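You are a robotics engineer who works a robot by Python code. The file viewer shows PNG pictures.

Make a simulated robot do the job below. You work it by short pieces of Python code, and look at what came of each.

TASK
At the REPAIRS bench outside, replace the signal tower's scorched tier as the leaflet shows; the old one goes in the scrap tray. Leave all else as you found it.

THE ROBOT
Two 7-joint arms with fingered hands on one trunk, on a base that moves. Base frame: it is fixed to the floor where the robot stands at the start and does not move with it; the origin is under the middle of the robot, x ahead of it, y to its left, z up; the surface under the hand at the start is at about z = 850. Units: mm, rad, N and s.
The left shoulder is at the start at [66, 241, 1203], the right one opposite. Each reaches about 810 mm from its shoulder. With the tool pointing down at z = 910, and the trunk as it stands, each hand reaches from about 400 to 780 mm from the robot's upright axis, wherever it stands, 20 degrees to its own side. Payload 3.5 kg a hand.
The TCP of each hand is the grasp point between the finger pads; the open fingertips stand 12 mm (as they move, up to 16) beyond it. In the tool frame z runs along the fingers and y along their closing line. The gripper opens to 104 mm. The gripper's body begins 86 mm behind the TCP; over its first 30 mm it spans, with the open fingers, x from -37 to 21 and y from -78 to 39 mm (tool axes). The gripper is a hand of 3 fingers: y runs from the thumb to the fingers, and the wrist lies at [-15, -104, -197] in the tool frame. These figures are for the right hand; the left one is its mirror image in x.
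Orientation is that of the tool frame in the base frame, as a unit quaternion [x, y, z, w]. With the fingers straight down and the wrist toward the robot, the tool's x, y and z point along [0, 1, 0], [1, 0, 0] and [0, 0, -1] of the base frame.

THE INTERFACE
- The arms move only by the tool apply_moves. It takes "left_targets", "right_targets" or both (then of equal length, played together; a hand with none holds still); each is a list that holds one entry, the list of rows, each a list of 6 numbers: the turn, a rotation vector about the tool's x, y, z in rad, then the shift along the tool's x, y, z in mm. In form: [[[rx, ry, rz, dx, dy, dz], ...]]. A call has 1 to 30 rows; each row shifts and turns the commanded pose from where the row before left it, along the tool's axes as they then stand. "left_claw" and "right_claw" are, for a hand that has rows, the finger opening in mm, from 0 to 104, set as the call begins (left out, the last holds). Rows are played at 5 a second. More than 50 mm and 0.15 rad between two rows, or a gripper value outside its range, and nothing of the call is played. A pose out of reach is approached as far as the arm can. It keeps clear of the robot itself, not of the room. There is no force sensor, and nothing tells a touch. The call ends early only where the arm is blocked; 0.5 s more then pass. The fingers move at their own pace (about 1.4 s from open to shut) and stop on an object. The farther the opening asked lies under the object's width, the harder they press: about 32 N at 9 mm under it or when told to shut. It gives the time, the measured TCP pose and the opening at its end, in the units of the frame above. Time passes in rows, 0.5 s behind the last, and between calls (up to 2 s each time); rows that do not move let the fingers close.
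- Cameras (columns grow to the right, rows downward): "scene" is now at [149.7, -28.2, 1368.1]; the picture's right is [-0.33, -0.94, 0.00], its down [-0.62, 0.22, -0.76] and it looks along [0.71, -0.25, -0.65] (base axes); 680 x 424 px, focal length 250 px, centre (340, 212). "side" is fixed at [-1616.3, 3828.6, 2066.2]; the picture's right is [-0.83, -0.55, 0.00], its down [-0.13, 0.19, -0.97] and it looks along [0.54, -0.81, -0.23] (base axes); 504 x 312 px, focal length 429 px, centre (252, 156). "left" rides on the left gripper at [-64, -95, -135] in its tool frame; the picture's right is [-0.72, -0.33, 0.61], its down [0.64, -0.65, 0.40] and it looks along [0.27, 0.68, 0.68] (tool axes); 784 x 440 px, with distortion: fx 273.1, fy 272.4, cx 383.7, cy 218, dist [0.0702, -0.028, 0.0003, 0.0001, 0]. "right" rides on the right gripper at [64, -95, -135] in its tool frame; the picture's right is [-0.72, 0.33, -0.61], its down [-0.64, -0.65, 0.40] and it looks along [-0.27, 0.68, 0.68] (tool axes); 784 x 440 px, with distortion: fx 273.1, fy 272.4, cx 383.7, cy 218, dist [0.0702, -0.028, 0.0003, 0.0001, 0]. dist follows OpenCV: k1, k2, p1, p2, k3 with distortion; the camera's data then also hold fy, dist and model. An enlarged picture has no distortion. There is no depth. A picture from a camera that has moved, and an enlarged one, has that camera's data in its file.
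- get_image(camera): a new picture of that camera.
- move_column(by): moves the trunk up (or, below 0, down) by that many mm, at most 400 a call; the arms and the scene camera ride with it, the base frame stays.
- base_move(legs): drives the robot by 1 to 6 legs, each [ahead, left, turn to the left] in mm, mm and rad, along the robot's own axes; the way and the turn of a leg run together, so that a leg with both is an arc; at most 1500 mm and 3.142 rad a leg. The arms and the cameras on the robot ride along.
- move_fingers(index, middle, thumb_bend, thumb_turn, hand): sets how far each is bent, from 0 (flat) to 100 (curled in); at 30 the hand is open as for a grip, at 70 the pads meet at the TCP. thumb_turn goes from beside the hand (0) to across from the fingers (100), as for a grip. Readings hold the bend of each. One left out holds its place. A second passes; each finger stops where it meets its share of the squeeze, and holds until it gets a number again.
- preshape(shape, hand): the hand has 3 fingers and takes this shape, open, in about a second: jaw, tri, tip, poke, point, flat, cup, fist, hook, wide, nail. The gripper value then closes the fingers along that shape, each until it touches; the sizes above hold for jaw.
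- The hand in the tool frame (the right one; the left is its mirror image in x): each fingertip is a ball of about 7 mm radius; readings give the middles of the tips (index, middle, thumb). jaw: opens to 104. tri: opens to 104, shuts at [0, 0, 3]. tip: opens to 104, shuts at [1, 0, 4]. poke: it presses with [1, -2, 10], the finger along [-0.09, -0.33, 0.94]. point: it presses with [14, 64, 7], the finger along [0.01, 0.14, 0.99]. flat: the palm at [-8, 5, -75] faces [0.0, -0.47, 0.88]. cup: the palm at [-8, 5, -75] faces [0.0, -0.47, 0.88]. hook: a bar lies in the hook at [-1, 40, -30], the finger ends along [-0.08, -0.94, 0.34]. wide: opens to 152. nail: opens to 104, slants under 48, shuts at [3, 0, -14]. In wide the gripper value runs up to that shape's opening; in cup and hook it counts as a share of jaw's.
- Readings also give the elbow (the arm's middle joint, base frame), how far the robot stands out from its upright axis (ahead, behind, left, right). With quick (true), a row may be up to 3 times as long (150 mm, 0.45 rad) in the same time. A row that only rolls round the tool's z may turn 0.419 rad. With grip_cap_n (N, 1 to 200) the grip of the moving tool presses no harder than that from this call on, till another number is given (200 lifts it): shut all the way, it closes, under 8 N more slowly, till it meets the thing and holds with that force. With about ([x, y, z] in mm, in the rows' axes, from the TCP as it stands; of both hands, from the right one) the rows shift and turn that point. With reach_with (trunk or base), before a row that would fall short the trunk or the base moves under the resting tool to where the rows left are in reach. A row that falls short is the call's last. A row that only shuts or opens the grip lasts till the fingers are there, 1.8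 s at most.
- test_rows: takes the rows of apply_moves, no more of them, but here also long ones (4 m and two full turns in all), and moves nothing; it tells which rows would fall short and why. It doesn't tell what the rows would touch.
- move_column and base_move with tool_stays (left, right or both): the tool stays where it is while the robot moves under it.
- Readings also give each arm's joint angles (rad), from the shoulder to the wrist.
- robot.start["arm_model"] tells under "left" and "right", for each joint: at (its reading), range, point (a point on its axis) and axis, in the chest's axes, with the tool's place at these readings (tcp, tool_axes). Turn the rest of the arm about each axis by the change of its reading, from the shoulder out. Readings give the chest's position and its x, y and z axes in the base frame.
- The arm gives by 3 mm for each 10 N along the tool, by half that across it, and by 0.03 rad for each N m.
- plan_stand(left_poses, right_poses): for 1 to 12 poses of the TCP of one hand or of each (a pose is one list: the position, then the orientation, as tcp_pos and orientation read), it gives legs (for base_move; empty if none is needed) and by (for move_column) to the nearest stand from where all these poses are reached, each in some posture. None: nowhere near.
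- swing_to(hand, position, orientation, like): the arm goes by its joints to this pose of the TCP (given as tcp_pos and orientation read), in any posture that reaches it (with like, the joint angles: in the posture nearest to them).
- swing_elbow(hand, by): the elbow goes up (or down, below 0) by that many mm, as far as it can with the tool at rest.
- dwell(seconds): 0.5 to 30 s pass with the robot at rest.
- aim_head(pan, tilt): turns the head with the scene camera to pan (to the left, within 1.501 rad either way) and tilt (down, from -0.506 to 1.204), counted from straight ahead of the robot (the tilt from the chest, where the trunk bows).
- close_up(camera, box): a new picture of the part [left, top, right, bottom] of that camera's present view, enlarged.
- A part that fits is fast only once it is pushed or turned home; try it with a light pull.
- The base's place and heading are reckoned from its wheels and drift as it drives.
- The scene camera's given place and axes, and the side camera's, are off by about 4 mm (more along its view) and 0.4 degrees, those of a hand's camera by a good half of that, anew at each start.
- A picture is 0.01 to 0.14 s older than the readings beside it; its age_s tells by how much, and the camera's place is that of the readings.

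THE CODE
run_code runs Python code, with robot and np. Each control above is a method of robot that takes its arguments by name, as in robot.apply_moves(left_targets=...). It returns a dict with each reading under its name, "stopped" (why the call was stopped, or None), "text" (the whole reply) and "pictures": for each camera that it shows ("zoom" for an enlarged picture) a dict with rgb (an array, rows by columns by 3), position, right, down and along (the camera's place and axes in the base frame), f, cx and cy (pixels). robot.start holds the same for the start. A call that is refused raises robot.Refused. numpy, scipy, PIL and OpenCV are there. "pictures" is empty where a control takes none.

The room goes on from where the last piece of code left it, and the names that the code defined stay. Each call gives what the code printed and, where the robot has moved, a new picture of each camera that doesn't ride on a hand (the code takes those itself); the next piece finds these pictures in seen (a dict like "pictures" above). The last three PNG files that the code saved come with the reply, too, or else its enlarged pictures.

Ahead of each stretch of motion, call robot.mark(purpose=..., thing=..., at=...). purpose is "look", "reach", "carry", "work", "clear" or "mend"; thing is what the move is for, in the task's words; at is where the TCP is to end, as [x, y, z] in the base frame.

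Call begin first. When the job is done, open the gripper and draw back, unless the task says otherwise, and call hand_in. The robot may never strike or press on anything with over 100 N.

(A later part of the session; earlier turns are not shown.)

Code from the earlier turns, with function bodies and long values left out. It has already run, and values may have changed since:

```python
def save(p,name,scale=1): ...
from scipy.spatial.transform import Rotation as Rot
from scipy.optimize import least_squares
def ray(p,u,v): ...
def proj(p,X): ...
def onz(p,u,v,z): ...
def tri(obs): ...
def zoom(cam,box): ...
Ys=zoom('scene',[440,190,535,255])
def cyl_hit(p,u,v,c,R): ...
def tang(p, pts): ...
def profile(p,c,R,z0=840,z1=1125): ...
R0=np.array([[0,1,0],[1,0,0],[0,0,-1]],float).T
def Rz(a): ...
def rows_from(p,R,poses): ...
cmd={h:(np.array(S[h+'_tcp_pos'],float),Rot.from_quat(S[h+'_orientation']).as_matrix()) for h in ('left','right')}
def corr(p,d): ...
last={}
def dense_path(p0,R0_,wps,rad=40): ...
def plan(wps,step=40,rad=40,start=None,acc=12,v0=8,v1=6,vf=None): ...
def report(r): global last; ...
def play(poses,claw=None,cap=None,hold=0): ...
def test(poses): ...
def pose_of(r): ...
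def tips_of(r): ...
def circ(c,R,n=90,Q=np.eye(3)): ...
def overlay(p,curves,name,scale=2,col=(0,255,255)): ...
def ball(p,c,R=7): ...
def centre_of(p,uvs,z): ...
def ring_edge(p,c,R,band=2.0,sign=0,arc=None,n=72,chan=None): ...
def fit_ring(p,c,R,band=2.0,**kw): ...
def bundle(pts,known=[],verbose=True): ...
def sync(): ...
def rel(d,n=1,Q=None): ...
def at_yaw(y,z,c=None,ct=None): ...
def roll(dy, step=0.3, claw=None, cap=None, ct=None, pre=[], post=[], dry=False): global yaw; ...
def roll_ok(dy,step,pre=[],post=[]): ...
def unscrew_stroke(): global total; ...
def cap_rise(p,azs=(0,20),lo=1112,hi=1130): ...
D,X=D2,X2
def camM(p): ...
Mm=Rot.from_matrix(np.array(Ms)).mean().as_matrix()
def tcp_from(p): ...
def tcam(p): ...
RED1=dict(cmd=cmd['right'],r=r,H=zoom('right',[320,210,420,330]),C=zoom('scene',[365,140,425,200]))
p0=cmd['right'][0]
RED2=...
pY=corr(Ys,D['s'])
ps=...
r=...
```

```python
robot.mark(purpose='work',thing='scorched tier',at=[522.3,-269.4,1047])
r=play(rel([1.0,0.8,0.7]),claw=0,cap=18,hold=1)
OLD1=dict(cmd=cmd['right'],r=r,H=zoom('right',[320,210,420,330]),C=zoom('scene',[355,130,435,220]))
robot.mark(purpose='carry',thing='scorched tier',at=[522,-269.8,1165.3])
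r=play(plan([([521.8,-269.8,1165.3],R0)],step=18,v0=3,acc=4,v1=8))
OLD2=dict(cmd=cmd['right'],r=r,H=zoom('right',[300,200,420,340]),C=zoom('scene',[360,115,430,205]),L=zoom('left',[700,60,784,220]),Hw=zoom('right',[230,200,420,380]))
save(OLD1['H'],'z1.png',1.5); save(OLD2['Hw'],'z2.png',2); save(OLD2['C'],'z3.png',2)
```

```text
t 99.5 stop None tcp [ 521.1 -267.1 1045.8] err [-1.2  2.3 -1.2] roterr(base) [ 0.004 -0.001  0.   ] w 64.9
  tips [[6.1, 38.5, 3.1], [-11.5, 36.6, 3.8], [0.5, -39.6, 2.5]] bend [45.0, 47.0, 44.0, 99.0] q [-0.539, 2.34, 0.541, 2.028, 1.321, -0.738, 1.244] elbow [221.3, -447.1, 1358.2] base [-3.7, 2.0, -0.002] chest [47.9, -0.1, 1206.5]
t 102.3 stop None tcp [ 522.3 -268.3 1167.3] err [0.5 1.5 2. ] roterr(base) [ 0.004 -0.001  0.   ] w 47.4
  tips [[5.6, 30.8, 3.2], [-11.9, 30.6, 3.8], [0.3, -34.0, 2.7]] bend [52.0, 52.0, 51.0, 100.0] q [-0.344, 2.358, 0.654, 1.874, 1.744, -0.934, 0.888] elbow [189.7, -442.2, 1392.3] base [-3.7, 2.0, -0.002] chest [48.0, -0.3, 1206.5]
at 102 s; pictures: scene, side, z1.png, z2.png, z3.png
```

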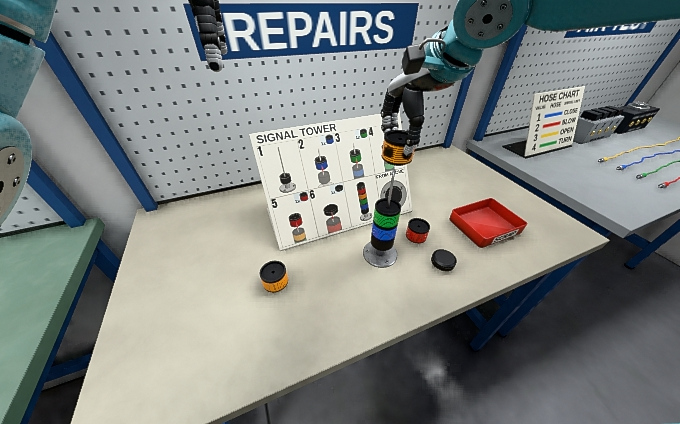

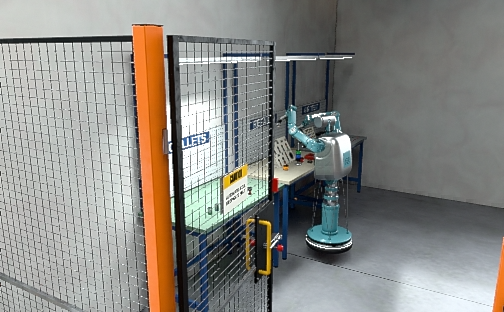

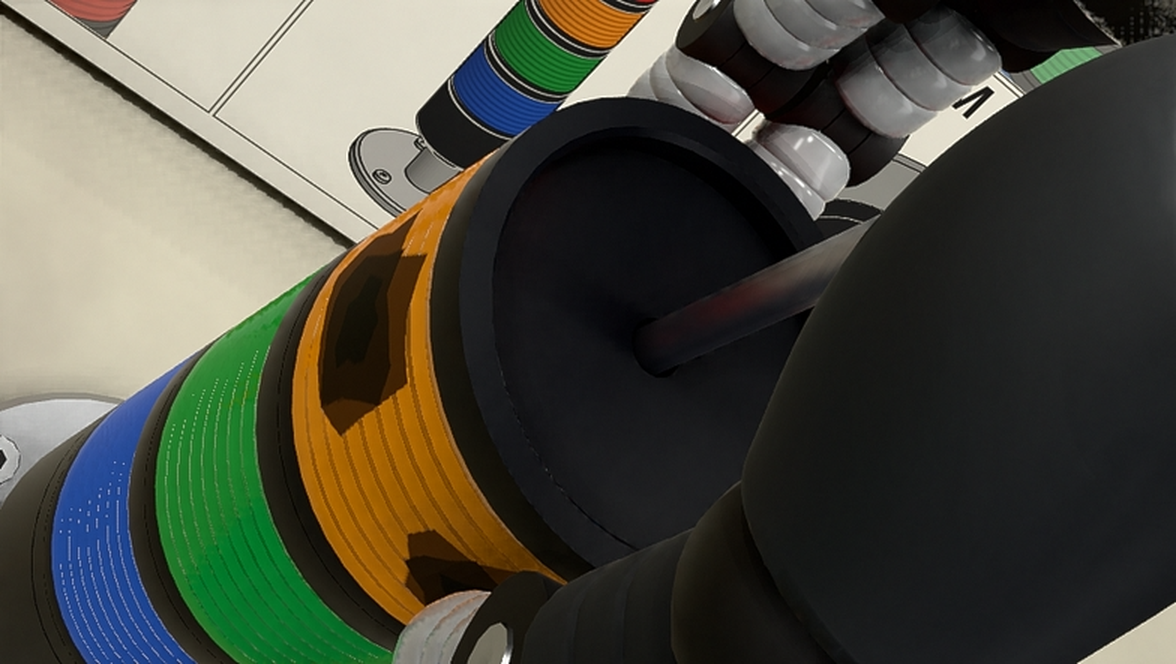

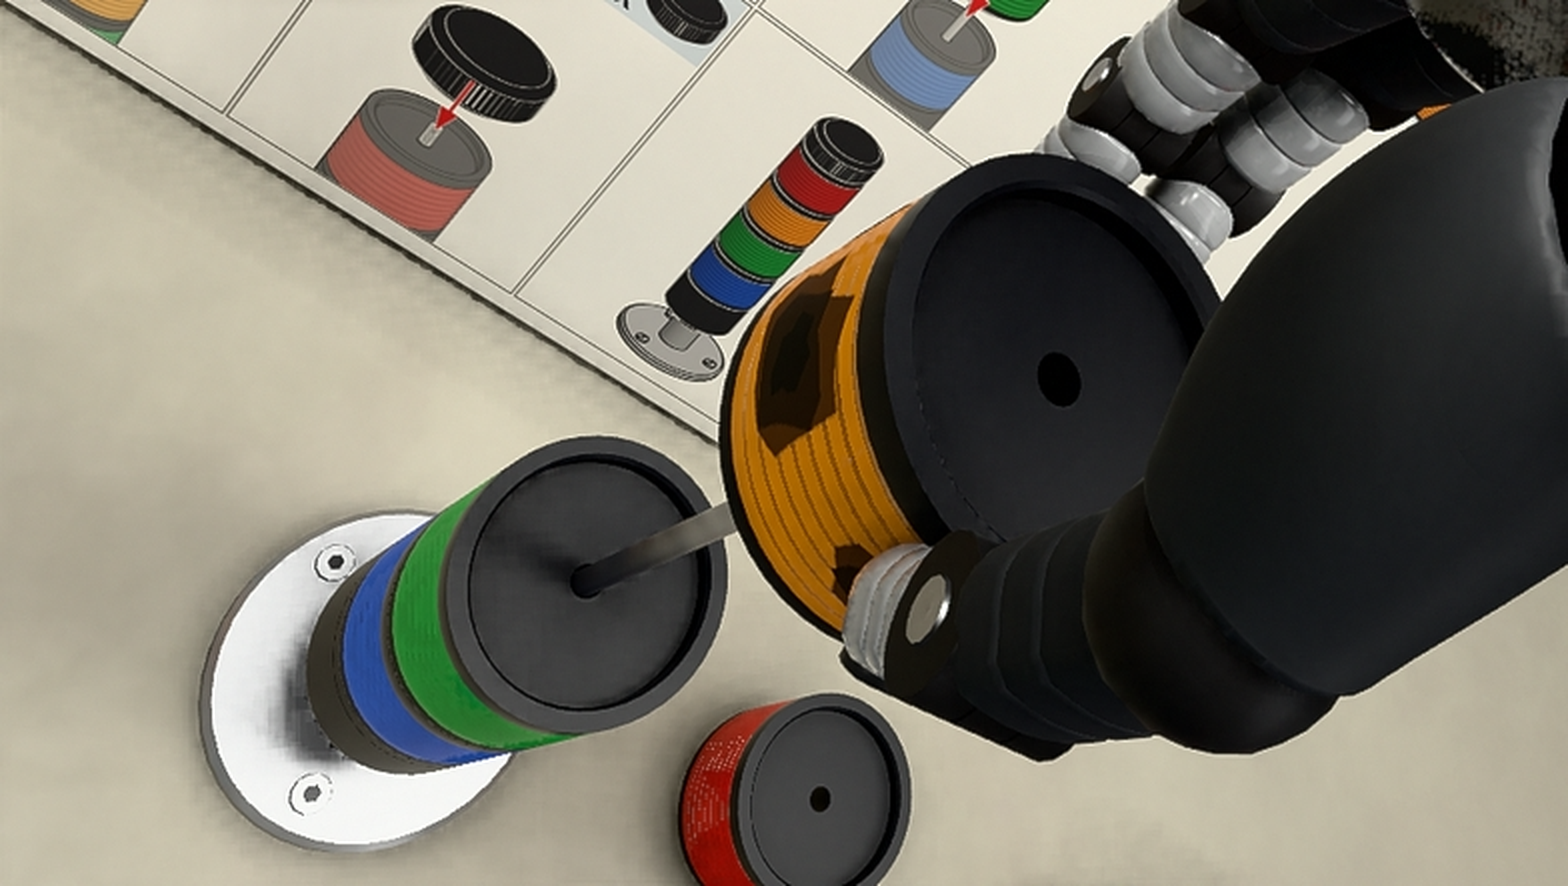

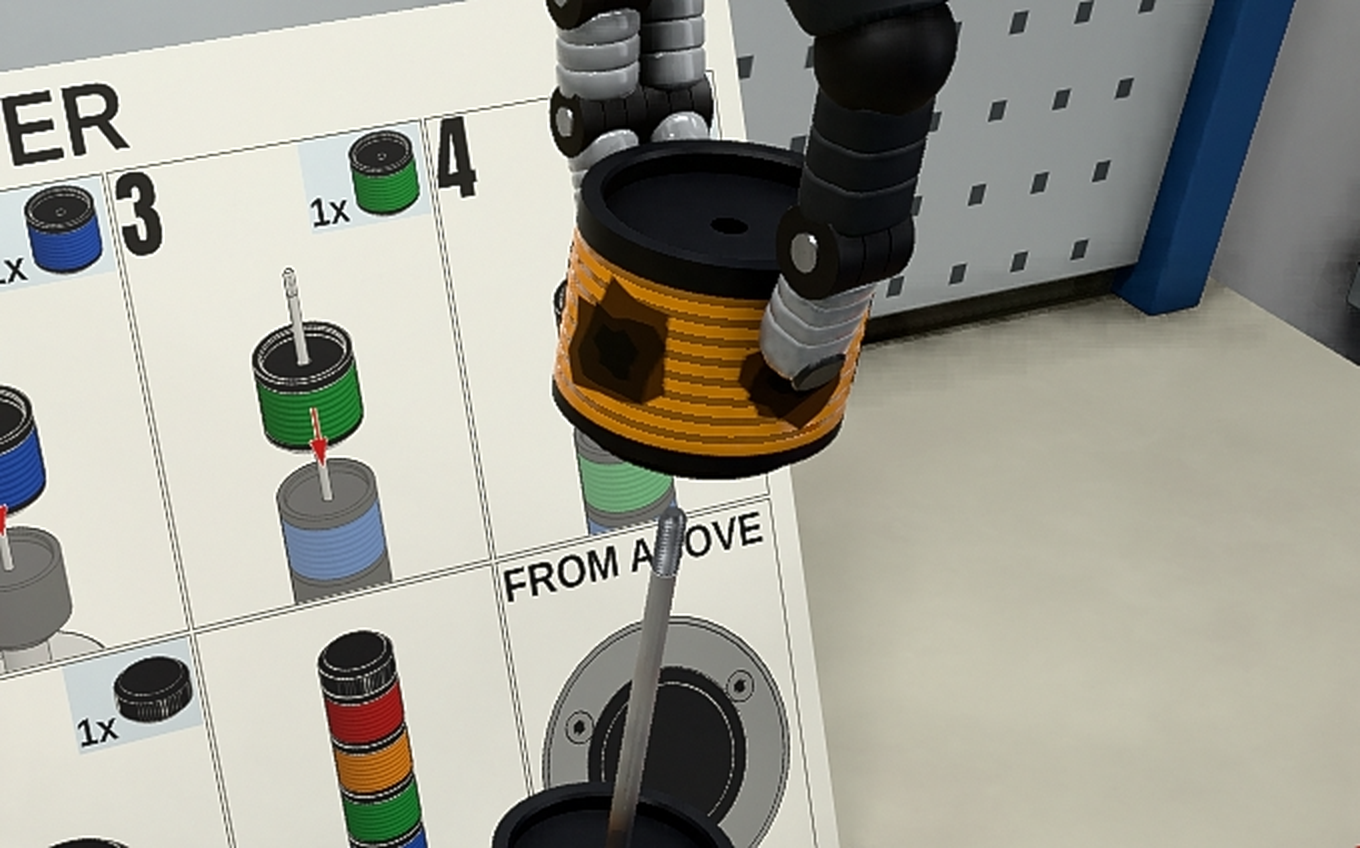

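```python
tray=[517,-610]
ps=plan([([520,-380,1160],R0,80),([*tray,1000],R0,70),([*tray,889.5],R0)],step=48,acc=10,v1=2)
print([tuple(map(int,q.round(0))) for q,Q in ps])
if test(ps):
    robot.mark(purpose='carry',thing='scorched tier',at=[*tray,889.5])
    r=play(ps)
    T1=zoom('right',[260,160,460,380]); save(T1,'z1.png',1.5)
    T2=zoom('scene',[440,180,540,260]); save(T2,'z2.png',1.5)
```

```text
[(522, -283, 1165), (521, -306, 1164), (521, -338, 1160), (520, -379, 1149), (519, -423, 1129), (519, -463, 1103), (518, -502, 1075), (518, -541, 1048), (517, -577, 1019), (517, -599, 985), (517, -608, 953), (517, -610, 927), (517, -610, 908), (517, -610, 895), (517, -610, 890)]
15 rows: every row is in reach
t 105.6 stop None tcp [ 519.8 -609.2  892.4] err [2.8 0.8 2.9] roterr(base) [ 0.003 -0.003 -0.003] w 47.6
  tips [[6.2, 30.0, 4.3], [-11.9, 30.6, 3.8], [-0.4, -34.3, 2.6]] bend [52.0, 52.0, 51.0, 100.0] q [-1.176, 1.927, 0.644, 1.045, 2.489, -0.476, -0.675] elbow [188.7, -516.8, 1212.6] base [-3.7, 2.0, -0.002] chest [45.0, 0.5, 1207.3]
at 106 s; pictures: scene, side, z1.png, z2.png
```

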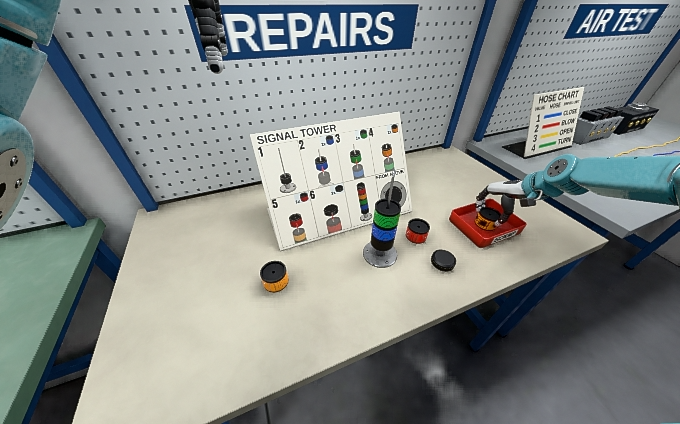

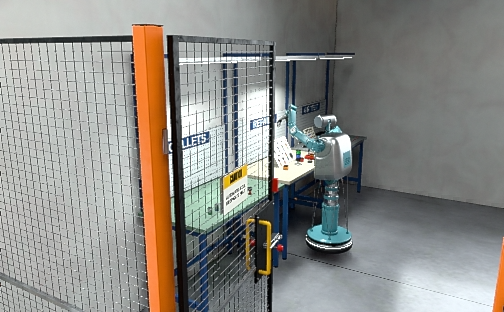

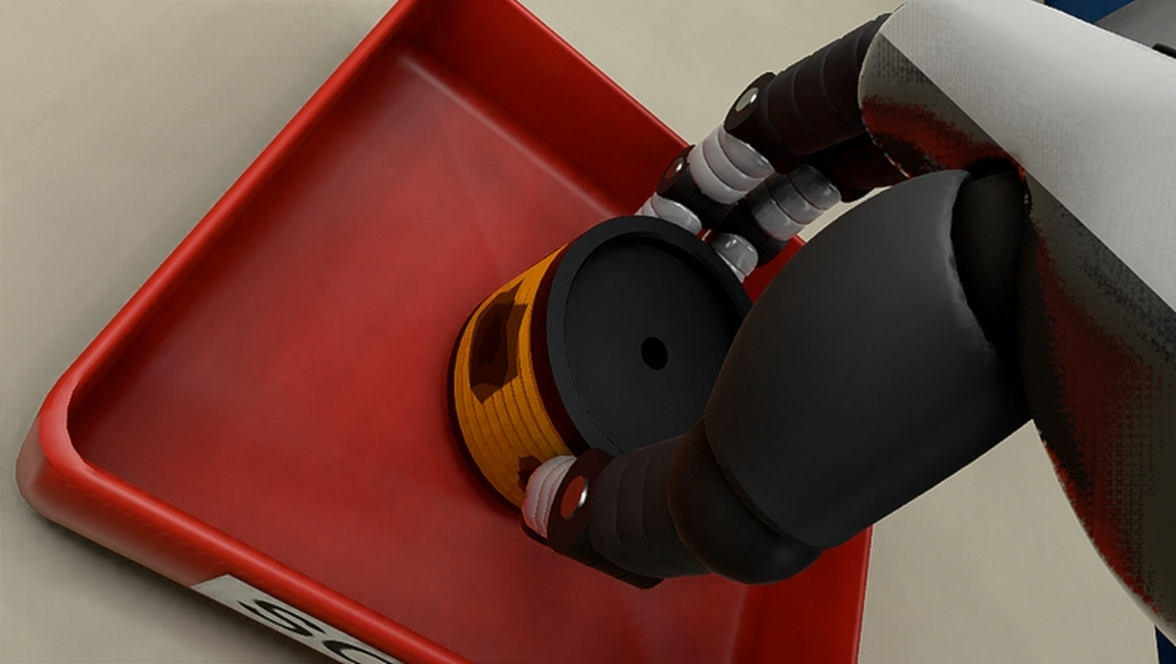

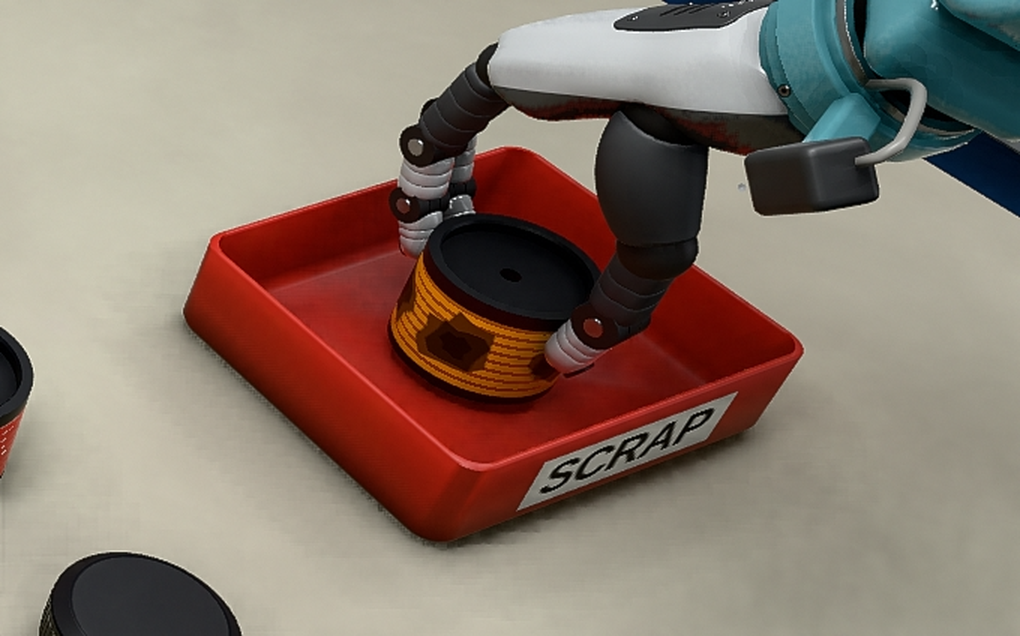

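```python
robot.mark(purpose='clear',thing='scorched tier',at=[*tray,950])
r=play([],claw=76,hold=1)
T1=zoom('right',[260,160,460,380]); save(T1,'z1.png',1.5)
spare=np.array([521.6,2.8])
for yw in (0,0.3):
    Q=Rz(yw)@R0
    tgt=np.r_[spare-(Q@np.array([-2.2,-1.8,0]))[:2]-[0.5,1.8],935]
    wps=[([*tray,960],R0,35),([515,-400,1160],R0,90),([515,-150,1160],Rz(yw/2)@R0,90),([tgt[0],tgt[1],1010],Q,60),(tgt,Q)]
    ps=plan(wps,step=49,acc=14,v1=6)
    print([tuple(map(int,q.round(0))) for q,Q in ps]); 
    print(robot.test_rows(right_targets=[rows_from(*cmd['right'],ps+[(tgt-[0,0,48],Q)])])['text'])
```

```text
t 106.9 stop None tcp [ 518.3 -608.6  887.8] err [ 1.3  1.4 -1.7] roterr(base) [ 0.004 -0.001  0.   ] w 76.1
  tips [[5.8, 45.5, 4.0], [-11.3, 45.1, 3.5], [-0.8, -45.4, 3.2]] bend [41.0, 41.0, 41.0, 99.0] q [-1.18, 1.925, 0.642, 1.051, 2.492, -0.471, -0.679] elbow [187.2, -516.7, 1212.5] base [-3.7, 2.0, -0.002] chest [46.1, -0.5, 1206.1]
[(517, -610, 904), (517, -610, 933), (517, -595, 973), (517, -560, 1008), (516, -525, 1041), (516, -489, 1075), (516, -454, 1108), (515, -413, 1136), (515, -367, 1153), (515, -319, 1160), (515, -270, 1160), (515, -221, 1159), (516, -173, 1150), (517, -129, 1131), (518, -90, 1101), (520, -55, 1067), (522, -22, 1032), (523, -4, 996), (523, 2, 966), (523, 3, 946), (523, 3, 935)]
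right hand would fall short: row 15, 16, 17, 18, 19, 22 (row 15: joint 1, 2 at its end (1 is at the shoulder); short by 24.0 mm and 0.0 rad; another posture of the arm reaches the last pose; with reach_with the robot looks for a place from which the rows are in reach)
right fingertips at the last pose, as now bent (base frame): [[571.0, 11.0, 885.0], [571.0, -6.0, 885.0], [480.0, 6.0, 885.0]]
[(517, -610, 905), (517, -610, 933), (517, -595, 973), (517, -560, 1008), (516, -525, 1041), (516, -489, 1075), (516, -453, 1108), (515, -413, 1136), (515, -367, 1153), (515, -319, 1160), (515, -270, 1160), (515, -221, 1159), (515, -173, 1150), (516, -129, 1130), (518, -90, 1101), (519, -55, 1067), (521, -22, 1032), (522, -4, 996), (522, 3, 967), (522, 4, 946), (522, 4, 935)]
right hand would fall short: row 16, 17, 18, 19, 22 (row 16: joint 1, 2 at its end (1 is at the shoulder); short by 45.0 mm and 0.035 rad; another posture of the arm reaches the last pose; with reach_with the robot looks for a place from which the rows are in reach)
right fingertips at the last pose, as now bent (base frame): [[567.0, 24.0, 885.0], [572.0, 8.0, 885.0], [482.0, -8.0, 886.0]]
at 107 s; pictures: scene, side, z1.png
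```

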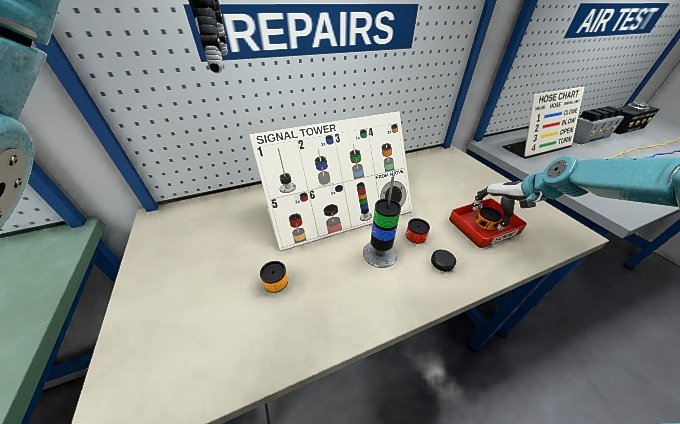

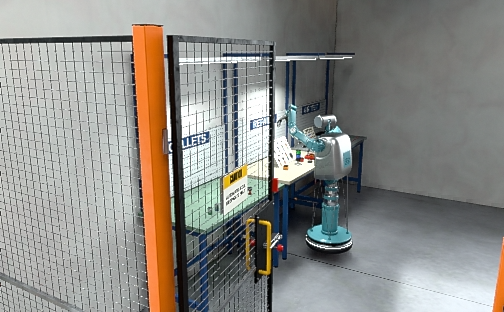

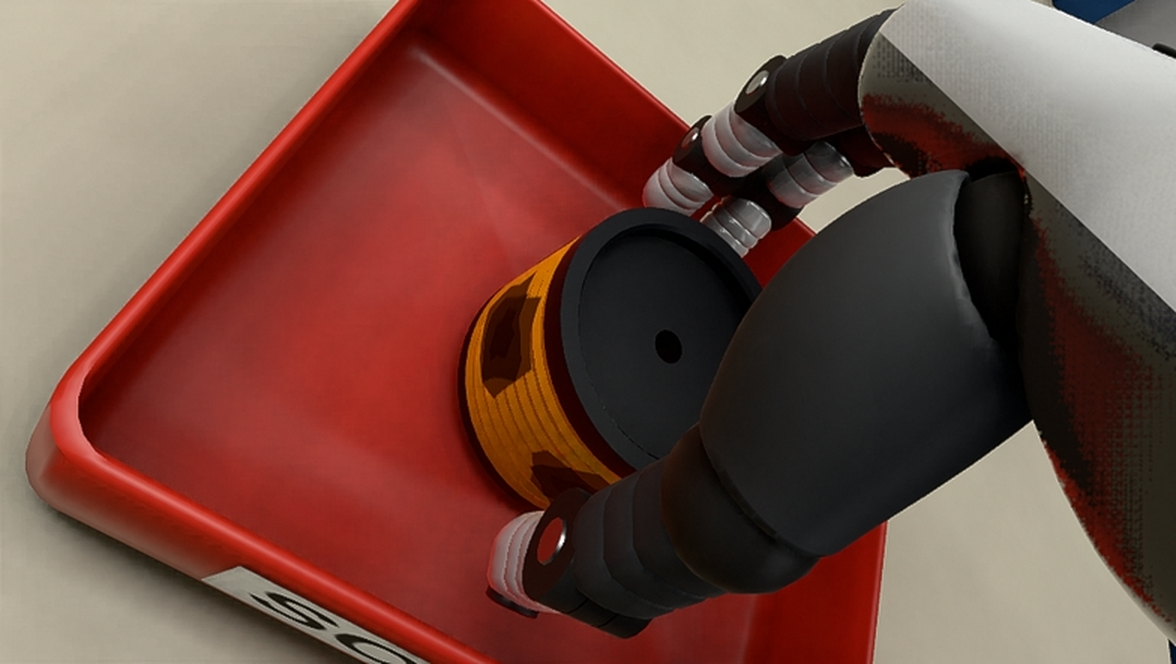

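```python
AM=robot.start['arm_model']['right']
q_at=np.array(AM['at']); rng=np.array(AM['range']); PT=np.array(AM['point']); AX=np.array(AM['axis']); AX/=np.linalg.norm(AX,axis=1)[:,None]
T0p=np.array(AM['tcp']); T0R=np.array(AM['tool_axes']).T
def fk_chest(q):
    R=np.eye(3); t=np.zeros(3); P=[]
    for i in range(7):
        P.append(R@PT[i]+t)
        Ri=Rot.from_rotvec(AX[i]*(q[i]-q_at[i])).as_matrix(); t=R@(PT[i]-Ri@PT[i])+t; R=R@Ri
    return R@T0p+t,R@T0R,np.array(P)
CP=np.array(last['chest position']); CA=np.array(last['chest axes']).T
def fk(q,dz=0):
    p,R,P=fk_chest(q); return CP+[0,0,dz]+CA@p,CA@R,CP+[0,0,dz]+P@CA.T
print(fk(last['right_joint angles'])[0],last['right_tcp_pos'])
def ik(p,R,q0,w=0.0,dz=0):
    def f(q):
        a,B,_=fk(q,dz); return np.r_[a-p,300*Rot.from_matrix(B@R.T).as_rotvec(),w*(q-q0)]
    s=least_squares(f,np.clip(q0,rng[:,0]+0.031,rng[:,1]-0.031),bounds=(rng[:,0]+0.03,rng[:,1]-0.03),max_nfev=60)
    return s.x,np.linalg.norm(s.fun[:6])
rs=np.random.RandomState(0)
def sols(p,R,n=25,dz=0):
    out=[]
    for i in range(n):
        q0=rs.uniform(rng[:,0],rng[:,1]); q,e=ik(np.array(p,float),R,q0,dz=dz)
        if e<1: out.append(q)
    return out
for name,p in [('spare',[522,3,887]),('towerhi',[522,-269,1165]),('towerlo',[522,-269,1046])]:
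    ss=sols(p,R0); print(name,len(ss))
    for q in sorted(ss,key=lambda q:q[0]): print('  ',q.round(2),fk(q)[2][3].round(0))
```

```text
[ 518.569 -608.414  887.929] [518.3, -608.6, 887.8]
spare 17
   [ 0.51 -0.37 -0.42  1.65 -0.44 -1.55  0.36] [ 194. -122.  956.]
   [ 0.51 -0.37 -0.42  1.65  2.71  1.55 -2.78] [ 194. -122.  956.]
   [ 0.54 -0.31 -0.48  1.65 -0.38 -1.58  0.43] [ 203. -137.  954.]
   [ 0.56 -0.28 -0.5   1.65  2.79  1.59 -2.69] [ 207. -143.  954.]
   [ 0.63 -0.16 -0.63  1.65 -0.21 -1.63  0.6 ] [ 229. -175.  957.]
   [ 0.63 -0.16 -0.63  1.65 -0.21 -1.63  0.6 ] [ 230. -176.  957.]
   [ 0.72 -0.05 -0.76  1.65 -0.07 -1.65  0.75] [ 252. -205.  967.]
   [ 0.77 -0.01 -0.83  1.65 -0.01 -1.65  0.82] [ 263. -218.  974.]
   [ 0.92  0.1  -1.01  1.65  0.18 -1.64  1.02] [ 291. -248. 1001.]
   [ 1.    0.15 -1.11  1.65  0.26 -1.62  1.11] [ 305. -259. 1018.]
   [ 1.12  0.2  -1.27  1.65 -2.75  1.57 -1.89] [ 323. -273. 1047.]
   [ 1.16  0.21 -1.31  1.65  0.42 -1.56  1.28] [ 327. -275. 1054.]
   [ 1.2   0.22 -1.36  1.65 -2.68  1.54 -1.82] [ 332. -278. 1064.]
   [ 1.2   0.22 -1.36  1.65 -2.68  1.54 -1.81] [ 333. -278. 1065.]
   [ 1.23  0.22 -1.4   1.65 -2.65  1.52 -1.78] [ 336. -280. 1073.]
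   [ 1.86  0.08 -2.17  1.65 -2.19  1.06 -1.25] [ 367. -242. 1236.]
   [ 2.02 -0.06 -2.39  1.65 -2.08  0.86 -1.1 ] [ 357. -204. 1279.]
towerhi 15
   [-0.83  2.15  1.33  1.88 -1.67  1.32 -2.24] [ 224. -478. 1306.]
   [-0.41  2.3   0.76  1.88  1.68 -1.01  0.91] [ 195. -453. 1378.]
   [-0.28  2.42  0.54  1.88  1.8  -0.85  0.87] [ 183. -429. 1410.]
   [-0.23  2.5   0.44  1.88  1.89 -0.75  0.83] [ 177. -412. 1428.]
   [-0.22  2.52  0.41  1.88  1.92 -0.73  0.82] [ 176. -407. 1432.]
   [-0.21  2.54  0.39  1.88  1.94 -0.71  0.81] [ 175. -404. 1435.]
   [-0.21  2.54  0.39  1.88 -1.21  0.71 -2.33] [ 175. -404. 1435.]
   [ 1.39  0.73 -0.56  1.88  0.98 -1.96  0.68] [ 297. -431. 1156.]
   [ 1.43  0.77 -0.62  1.88 -2.12  1.92 -2.43] [ 292. -439. 1165.]
   [ 1.55  0.87 -0.81  1.88  1.14 -1.8   0.78] [ 278. -457. 1193.]
   [ 1.58  0.88 -0.85  1.88 -1.99  1.78 -2.35] [ 275. -460. 1198.]
   [ 1.69  0.93 -1.01  1.88  1.22 -1.69  0.82] [ 265. -469. 1217.]
   [ 1.86  0.98 -1.23  1.88  1.3  -1.58  0.86] [ 253. -476. 1243.]
   [ 2.2   1.   -1.67  1.88 -1.72  1.39 -2.24] [ 231. -480. 1290.]
   [ 2.42  0.97 -1.96  1.88 -1.63  1.25 -2.23] [ 217. -475. 1323.]
towerlo 13
   [-1.07  2.08  1.25  2.03  1.18 -1.15  1.08] [ 229. -491. 1258.]
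   [-0.68  2.23  0.74  2.03  1.27 -0.88  1.19] [ 224. -468. 1327.]
   [-0.55  2.34  0.54  2.03  1.32 -0.74  1.24] [ 223. -447. 1361.]
   [-0.46  2.46  0.39  2.03  1.35 -0.6   1.3 ] [ 223. -422. 1389.]
   [-0.43  2.53  0.32  2.03 -1.77  0.52 -1.81] [ 223. -407. 1402.]
   [-0.43  2.53  0.32  2.03  1.37 -0.52  1.33] [ 223. -406. 1403.]
   [ 0.88  0.52 -0.23  2.03  0.57 -1.95  0.44] [ 268. -384. 1029.]
   [ 1.01  0.78 -0.51  2.03  0.81 -1.76  0.69] [ 255. -443. 1081.]
   [ 1.23  0.96 -0.84  2.03 -2.18  1.57 -2.3 ] [ 245. -476. 1135.]
   [ 1.24  0.96 -0.85  2.03  0.96 -1.56  0.84] [ 245. -476. 1136.]
   [ 1.48  1.05 -1.16  2.03 -2.1   1.43 -2.21] [ 238. -489. 1177.]
   [ 1.54  1.06 -1.24  2.03  1.06 -1.4   0.95] [ 237. -490. 1185.]
   [ 2.41  0.95 -2.32  2.03  1.26 -0.94  1.16] [ 225. -474. 1314.]
at 107 s; pictures: none, as the robot has not moved
```

```python
qn=np.array(last['right_joint angles'])
def track(q,poses,w=0.3):
    out=[]
    for p,R in poses:
        q,e=ik(np.array(p,float),R,q,w=w); q,e=ik(np.array(p,float),R,q,w=0.01); out.append((q,e))
    return out
def simswing(qa,qb,n=13):
    for t in np.linspace(0,1,n):
        p,R,P=fk(qa+(qb-qa)*t); print('   ',p.round(0),'tilt',round(np.degrees(np.arccos(-R[2,2]))),'elbow',P[3].round(0),'wrist',P[5].round(0))
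pa=np.array([500,-590,1000.])
qa=track(qn,[([517,-610,z],R0) for z in (920,960)]+[(pa,R0)])[-1][0]; print(qa)
for pb in ([500,-420,1170],[515,-270,1200]):
  for q0 in ([1.6,0.9,-0.9,1.88,1.2,-1.75,0.8],[2.0,1.0,-1.4,1.88,1.3,-1.5,0.85]):
    qb,e=ik(np.array(pb,float),R0,np.array(q0),w=1); print(pb,qb,e); simswing(qa,qb,9)
q=np.array([1.24,0.96,-0.85,2.03,0.96,-1.56,0.84]); q,e=ik(np.array([521.5,-269.5,1112]),R0,q,w=1)
for sgn in (1,-1):
    ys=np.arange(0,3.3,0.15)*sgn
    for y,(qq,e) in zip(ys,track(q,[([521.5,-269.5,1112],Rz(y)@R0) for y in ys])):
        if e>1: break
        lastok=(y,qq)
    print(lastok)
```

```text
[-0.496  1.774  0.386  1.336  1.933 -0.738 -0.231]
[500, -420, 1170] [ 1.542  1.245 -0.807  1.751  1.341 -1.602  0.409] 0.0035350521547541894
code41:9: RuntimeWarning: invalid value encountered in arccos
  p,R,P=fk(qa+(qb-qa)*t); print('   ',p.round(0),'tilt',round(np.degrees(np.arccos(-R[2,2]))),'elbow',P[3].round(0),'wrist',P[5].round(0))
Traceback (most recent call last):
  File "code41", line 14, in <module>
    qb,e=ik(np.array(pb,float),R0,np.array(q0),w=1); print(pb,qb,e); simswing(qa,qb,9)
                                                                     ~~~~~~~~^^^^^^^^^
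  File "code41", line 9, in simswing
    p,R,P=fk(qa+(qb-qa)*t); print('   ',p.round(0),'tilt',round(np.degrees(np.arccos(-R[2,2]))),'elbow',P[3].round(0),'wrist',P[5].round(0))
                                                          ~~~~~^^^^^^^^^^^^^^^^^^^^^^^^^^^^^^^^
ValueError: cannot convert float NaN to integer
at 107 s; pictures: none, as the robot has not moved
```

```python
def simswing(qa,qb,n=13):
    for t in np.linspace(0,1,n):
        p,R,P=fk(qa+(qb-qa)*t); print('   ',p.round(0),'tilt',round(np.degrees(np.arccos(np.clip(-R[2,2],-1,1)))),'elbow',P[3].round(0),'wrist',P[5].round(0))
for pb in ([500,-450,1100],[500,-420,1170],[515,-270,1200]):
  for q0 in ([1.3,1.0,-0.6,1.88,1.2,-1.75,0.6],[2.0,1.0,-1.4,1.88,1.3,-1.5,0.85]):
    qb,e=ik(np.array(pb,float),R0,np.array(q0),w=1); print(pb,qb,e); simswing(qa,qb,7)
q=np.array([1.24,0.96,-0.85,2.03,0.96,-1.56,0.84]); q,e=ik(np.array([521.5,-269.5,1112]),R0,q,w=1)
for sgn in (1,-1):
    ys=np.arange(0,3.3,0.15)*sgn
    for y,(qq,e) in zip(ys,track(q,[([521.5,-269.5,1112],Rz(y)@R0) for y in ys])):
        if e>1: break
        lastok=(y,qq)
    print(lastok)
```

```text
[500, -450, 1100] [ 1.097  1.323 -0.537  1.783  1.295 -1.427  0.337] 0.005361406591638665
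    [ 500. -590. 1000.] tilt 0 elbow [ 129. -534. 1246.] wrist [ 396. -605. 1197.]
    [ 479. -584. 1011.] tilt 3 elbow [ 108. -539. 1236.] wrist [ 379. -604. 1210.]
    [ 467. -568. 1017.] tilt 5 elbow [  96. -542. 1219.] wrist [ 371. -593. 1218.]
    [ 466. -544. 1025.] tilt 7 elbow [  96. -543. 1200.] wrist [ 373. -574. 1226.]
    [ 473. -514. 1039.] tilt 7 elbow [ 107. -541. 1183.] wrist [ 380. -545. 1240.]
    [ 486. -482. 1064.] tilt 4 elbow [ 127. -536. 1173.] wrist [ 390. -509. 1264.]
    [ 500. -450. 1100.] tilt 0 elbow [ 153. -530. 1174.] wrist [ 396. -465. 1297.]
[500, -450, 1100] [ 1.88   1.426 -1.464  1.783  1.427 -1.241  0.378] 0.004518515690110346
    [ 500. -590. 1000.] tilt 0 elbow [ 129. -534. 1246.] wrist [ 396. -605. 1197.]
    [ 476. -592. 1013.] tilt 2 elbow [ 104. -539. 1242.] wrist [ 374. -608. 1211.]
    [ 464. -576. 1017.] tilt 5 elbow [  90. -542. 1228.] wrist [ 364. -600. 1215.]
    [ 466. -547. 1021.] tilt 8 elbow [  90. -543. 1212.] wrist [ 367. -579. 1219.]
    [ 477. -510. 1035.] tilt 8 elbow [ 102. -542. 1202.] wrist [ 380. -547. 1233.]
    [ 490. -475. 1062.] tilt 6 elbow [ 120. -539. 1204.] wrist [ 392. -507. 1260.]
    [ 500. -450. 1100.] tilt 0 elbow [ 136. -535. 1219.] wrist [ 396. -465. 1297.]
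[500, -420, 1170] [ 1.344  1.152 -0.516  1.751  1.241 -1.723  0.374] 0.0017756300995831835
    [ 500. -590. 1000.] tilt 0 elbow [ 129. -534. 1246.] wrist [ 396. -605. 1197.]
    [ 474. -584. 1015.] tilt 4 elbow [ 104. -541. 1230.] wrist [ 375. -608. 1214.]
    [ 462. -563. 1025.] tilt 8 elbow [  95. -543. 1204.] wrist [ 368. -598. 1225.]
    [ 465. -531. 1039.] tilt 10 elbow [ 103. -541. 1179.] wrist [ 375. -575. 1239.]
    [ 477. -493. 1066.] tilt 10 elbow [ 128. -535. 1162.] wrist [ 388. -539. 1266.]
    [ 491. -455. 1109.] tilt 7 elbow [ 164. -525. 1161.] wrist [ 399. -491. 1310.]
    [ 500. -420. 1170.] tilt 0 elbow [ 202. -511. 1180.] wrist [ 396. -435. 1367.]
[500, -420, 1170] [ 1.989  1.314 -1.367  1.751  1.458 -1.449  0.435] 0.0033333482054496736
    [ 500. -590. 1000.] tilt 0 elbow [ 129. -534. 1246.] wrist [ 396. -605. 1197.]
    [ 475. -588. 1018.] tilt 4 elbow [ 102. -540. 1237.] wrist [ 372. -610. 1215.]
    [ 466. -565. 1026.] tilt 9 elbow [  92. -543. 1218.] wrist [ 365. -601. 1223.]
    [ 473. -526. 1040.] tilt 12 elbow [  99. -542. 1201.] wrist [ 375. -575. 1235.]
    [ 487. -482. 1068.] tilt 12 elbow [ 121. -539. 1195.] wrist [ 392. -535. 1264.]
    [ 498. -444. 1112.] tilt 8 elbow [ 146. -533. 1207.] wrist [ 402. -487. 1310.]
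    [ 500. -420. 1170.] tilt 0 elbow [ 164. -526. 1239.] wrist [ 396. -435. 1367.]
[515, -270, 1200] [ 1.571  0.785 -0.686  1.839  1.112 -1.943  0.727] 0.0026658379189144175
    [ 500. -590. 1000.] tilt 0 elbow [ 129. -534. 1246.] wrist [ 396. -605. 1197.]
    [ 463. -576.  996.] tilt 9 elbow [  98. -542. 1212.] wrist [ 369. -610. 1196.]
    [ 455. -529.  989.] tilt 17 elbow [  97. -540. 1168.] wrist [ 372. -588. 1188.]
    [ 471. -463. 1001.] tilt 22 elbow [ 128. -529. 1132.] wrist [ 400. -540. 1198.]
    [ 497. -392. 1042.] tilt 21 elbow [ 182. -508. 1119.] wrist [ 431. -468. 1241.]
    [ 515. -326. 1110.] tilt 14 elbow [ 244. -478. 1141.] wrist [ 441. -381. 1314.]
    [ 515. -270. 1200.] tilt 0 elbow [ 293. -441. 1197.] wrist [ 411. -285. 1397.]
[515, -270, 1200] [ 2.052  0.975 -1.365  1.839  1.404 -1.578  0.847] 0.0007973003175814661
    [ 500. -590. 1000.] tilt 0 elbow [ 129. -534. 1246.] wrist [ 396. -605. 1197.]
    [ 470. -575. 1001.] tilt 9 elbow [  99. -542. 1221.] wrist [ 369. -610. 1197.]
    [ 471. -521.  999.] tilt 19 elbow [  99. -542. 1186.] wrist [ 375. -586. 1191.]
    [ 492. -444. 1018.] tilt 25 elbow [ 130. -534. 1161.] wrist [ 406. -532. 1204.]
    [ 513. -365. 1062.] tilt 24 elbow [ 178. -520. 1166.] wrist [ 437. -457. 1252.]
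    [ 521. -303. 1126.] tilt 15 elbow [ 224. -500. 1206.] wrist [ 442. -370. 1324.]
    [ 515. -270. 1200.] tilt 0 elbow [ 245. -475. 1276.] wrist [ 411. -285. 1397.]
(np.float64(2.55), array([ 2.148,  0.349, -2.468,  0.694,  2.832, -1.977, -2.362]))
(np.float64(-2.4), array([ 2.266,  0.216, -2.451,  1.01 ,  2.248, -1.977,  2.815]))
at 107 s; pictures: none, as the robot has not moved
```

```python
robot.mark(purpose='clear',thing='scorched tier',at=[500,-590,1000])
ps=plan([([517,-610,950],R0,30),([500,-590,1000],R0)],step=45,acc=14,v1=20)
if test(ps): r=play(ps)
qa=np.array(r['right_joint angles'])
qb,e=ik(np.array([505,-420,1165.]),R0,np.array([1.5,1.245,-0.8,1.75,1.34,-1.6,0.41]),w=1); print(qb); simswing(qa,qb,7)
```

```text
5 rows: every row is in reach
t 108.4 stop None tcp [ 500.3 -587.7  999.7] err [ 0.3  2.3 -0.3] roterr(base) [ 0.003 -0.003  0.   ] w 76.1
  tips [[5.8, 45.5, 4.0], [-11.3, 45.1, 3.5], [-0.8, -45.4, 3.2]] bend [41.0, 41.0, 40.0, 99.0] q [-0.4, 1.833, 0.208, 1.346, 2.042, -0.67, -0.265] elbow [132.7, -529.9, 1261.0] base [-3.7, 2.0, -0.002] chest [47.0, -1.4, 1204.5]
[ 1.518  1.233 -0.793  1.741  1.325 -1.594  0.403]
    [ 500. -588. 1001.] tilt 0 elbow [ 132. -531. 1262.] wrist [ 395. -604. 1197.]
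    [ 474. -583. 1015.] tilt 5 elbow [ 104. -539. 1246.] wrist [ 373. -608. 1213.]
    [ 463. -561. 1023.] tilt 9 elbow [  93. -542. 1222.] wrist [ 367. -599. 1221.]
    [ 466. -527. 1036.] tilt 12 elbow [  99. -542. 1197.] wrist [ 375. -575. 1234.]
    [ 479. -489. 1062.] tilt 11 elbow [ 122. -538. 1182.] wrist [ 390. -539. 1261.]
    [ 495. -452. 1105.] tilt 7 elbow [ 154. -530. 1182.] wrist [ 402. -491. 1305.]
    [ 505. -420. 1165.] tilt 0 elbow [ 187. -519. 1202.] wrist [ 401. -435. 1362.]
at 108 s; pictures: scene, side
```

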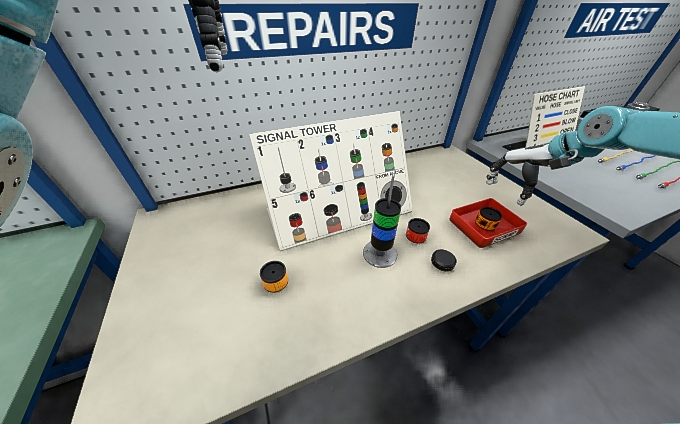

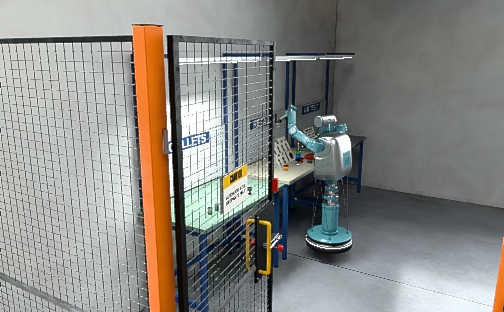

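```python
robot.mark(purpose='reach',thing='new amber tier',at=[522,3,887])
q0=Rot.from_matrix(R0).as_quat()
r=robot.swing_to(hand='right',position=[505,-420,1165],orientation=list(map(float,q0)),like=list(map(float,qb)))
cmd['right']=(np.array([505,-420,1165.]),R0); report(r)
tgt=np.r_[spare-(R0@np.array([-2.2,-1.8,0]))[:2],935]
wps=[([512,-170,1160],R0,90),([tgt[0],tgt[1],1010],R0,60),(tgt,R0)]
ps=plan(wps,step=49,acc=14,v0=15,v1=6)
print([tuple(map(int,q.round(0))) for q,Q in ps]); 
print(robot.test_rows(right_targets=[rows_from(*cmd['right'],ps+[(tgt-[0,0,48],R0)]+[(np.array(w),R0) for w in ([522,3,1000],[522,-150,1165],[522,-269,1165],[522,-269,1046])])])['text'])
```

```text
t 112.2 stop None tcp [ 504.7 -419.4 1164.6] err [-0.3  0.6 -0.4] roterr(base) [-0.001 -0.001  0.003] w 76.1
  tips [[5.8, 45.5, 4.0], [-11.3, 45.1, 3.5], [-0.8, -45.4, 3.2]] bend [41.0, 41.0, 40.0, 99.0] q [1.464, 1.216, -0.724, 1.742, 1.302, -1.616, 0.393] elbow [190.6, -515.7, 1196.6] base [-3.7, 2.0, -0.002] chest [44.7, -0.5, 1206.6]
[(506, -398, 1165), (507, -363, 1164), (508, -316, 1163), (509, -268, 1162), (511, -220, 1158), (513, -173, 1145), (515, -130, 1123), (517, -92, 1093), (519, -55, 1062), (522, -21, 1029), (523, -2, 995), (523, 4, 966), (523, 5, 946), (523, 5, 935)]
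every row is in reach
right fingertips at the last pose, as now bent (base frame): [[567.0, -263.0, 1042.0], [567.0, -280.0, 1042.0], [476.0, -269.0, 1043.0]]
at 112 s; pictures: scene, side
```

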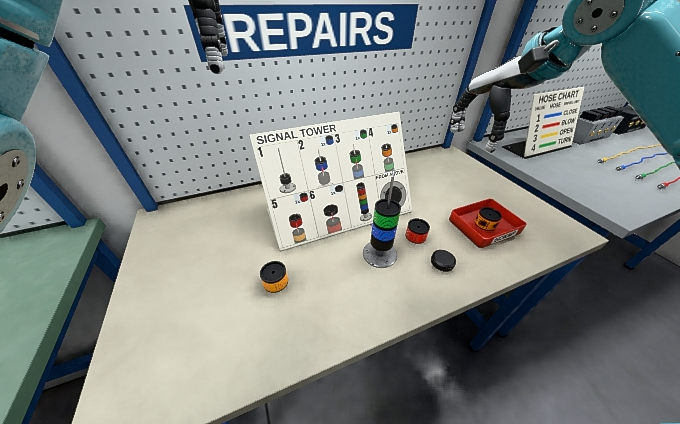

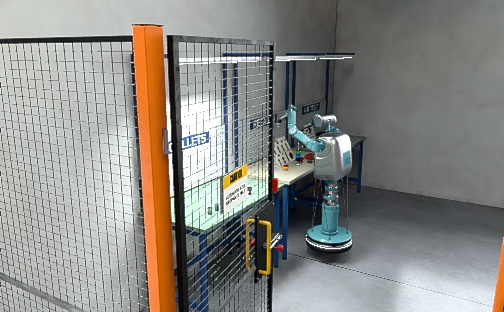

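```python
robot.mark(purpose='reach',thing='new amber tier',at=[523,4.6,887])
r=play(ps,claw=86)
N0=dict(cmd=cmd['right'],r=r,H=zoom('right',[280,220,400,350]),C=zoom('scene',[235,225,315,305]))
p=corr(N0['H'],D['r']); overlay(p,[circ([521.6,2.8,897],29),circ([521.6,2.8,891.5],3.5)],'z1.png')
p=corr(N0['C'],D['s']); overlay(p,[circ([521.6,2.8,897],29),circ([521.6,2.8,891.5],3.5)]+[ball(p,t) for t in tips_of(r)],'z2.png')
```

```text
t 115.5 stop None tcp [522.2   4.3 934. ] err [-1.2 -0.7 -1. ] roterr(base) [-0.001 -0.001  0.003] w 86.5
  tips [[5.8, 49.9, 4.2], [-10.5, 49.1, 3.8], [0.1, -50.3, 2.9]] bend [37.0, 37.0, 37.0, 98.0] q [1.354, 0.227, -1.405, 1.695, 0.609, -1.58, 1.375] elbow [347.3, -281.9, 1108.0] base [-3.7, 2.0, -0.002] chest [45.5, -0.1, 1207.3]
at 116 s; pictures: scene, side, z1.png, z2.png
```

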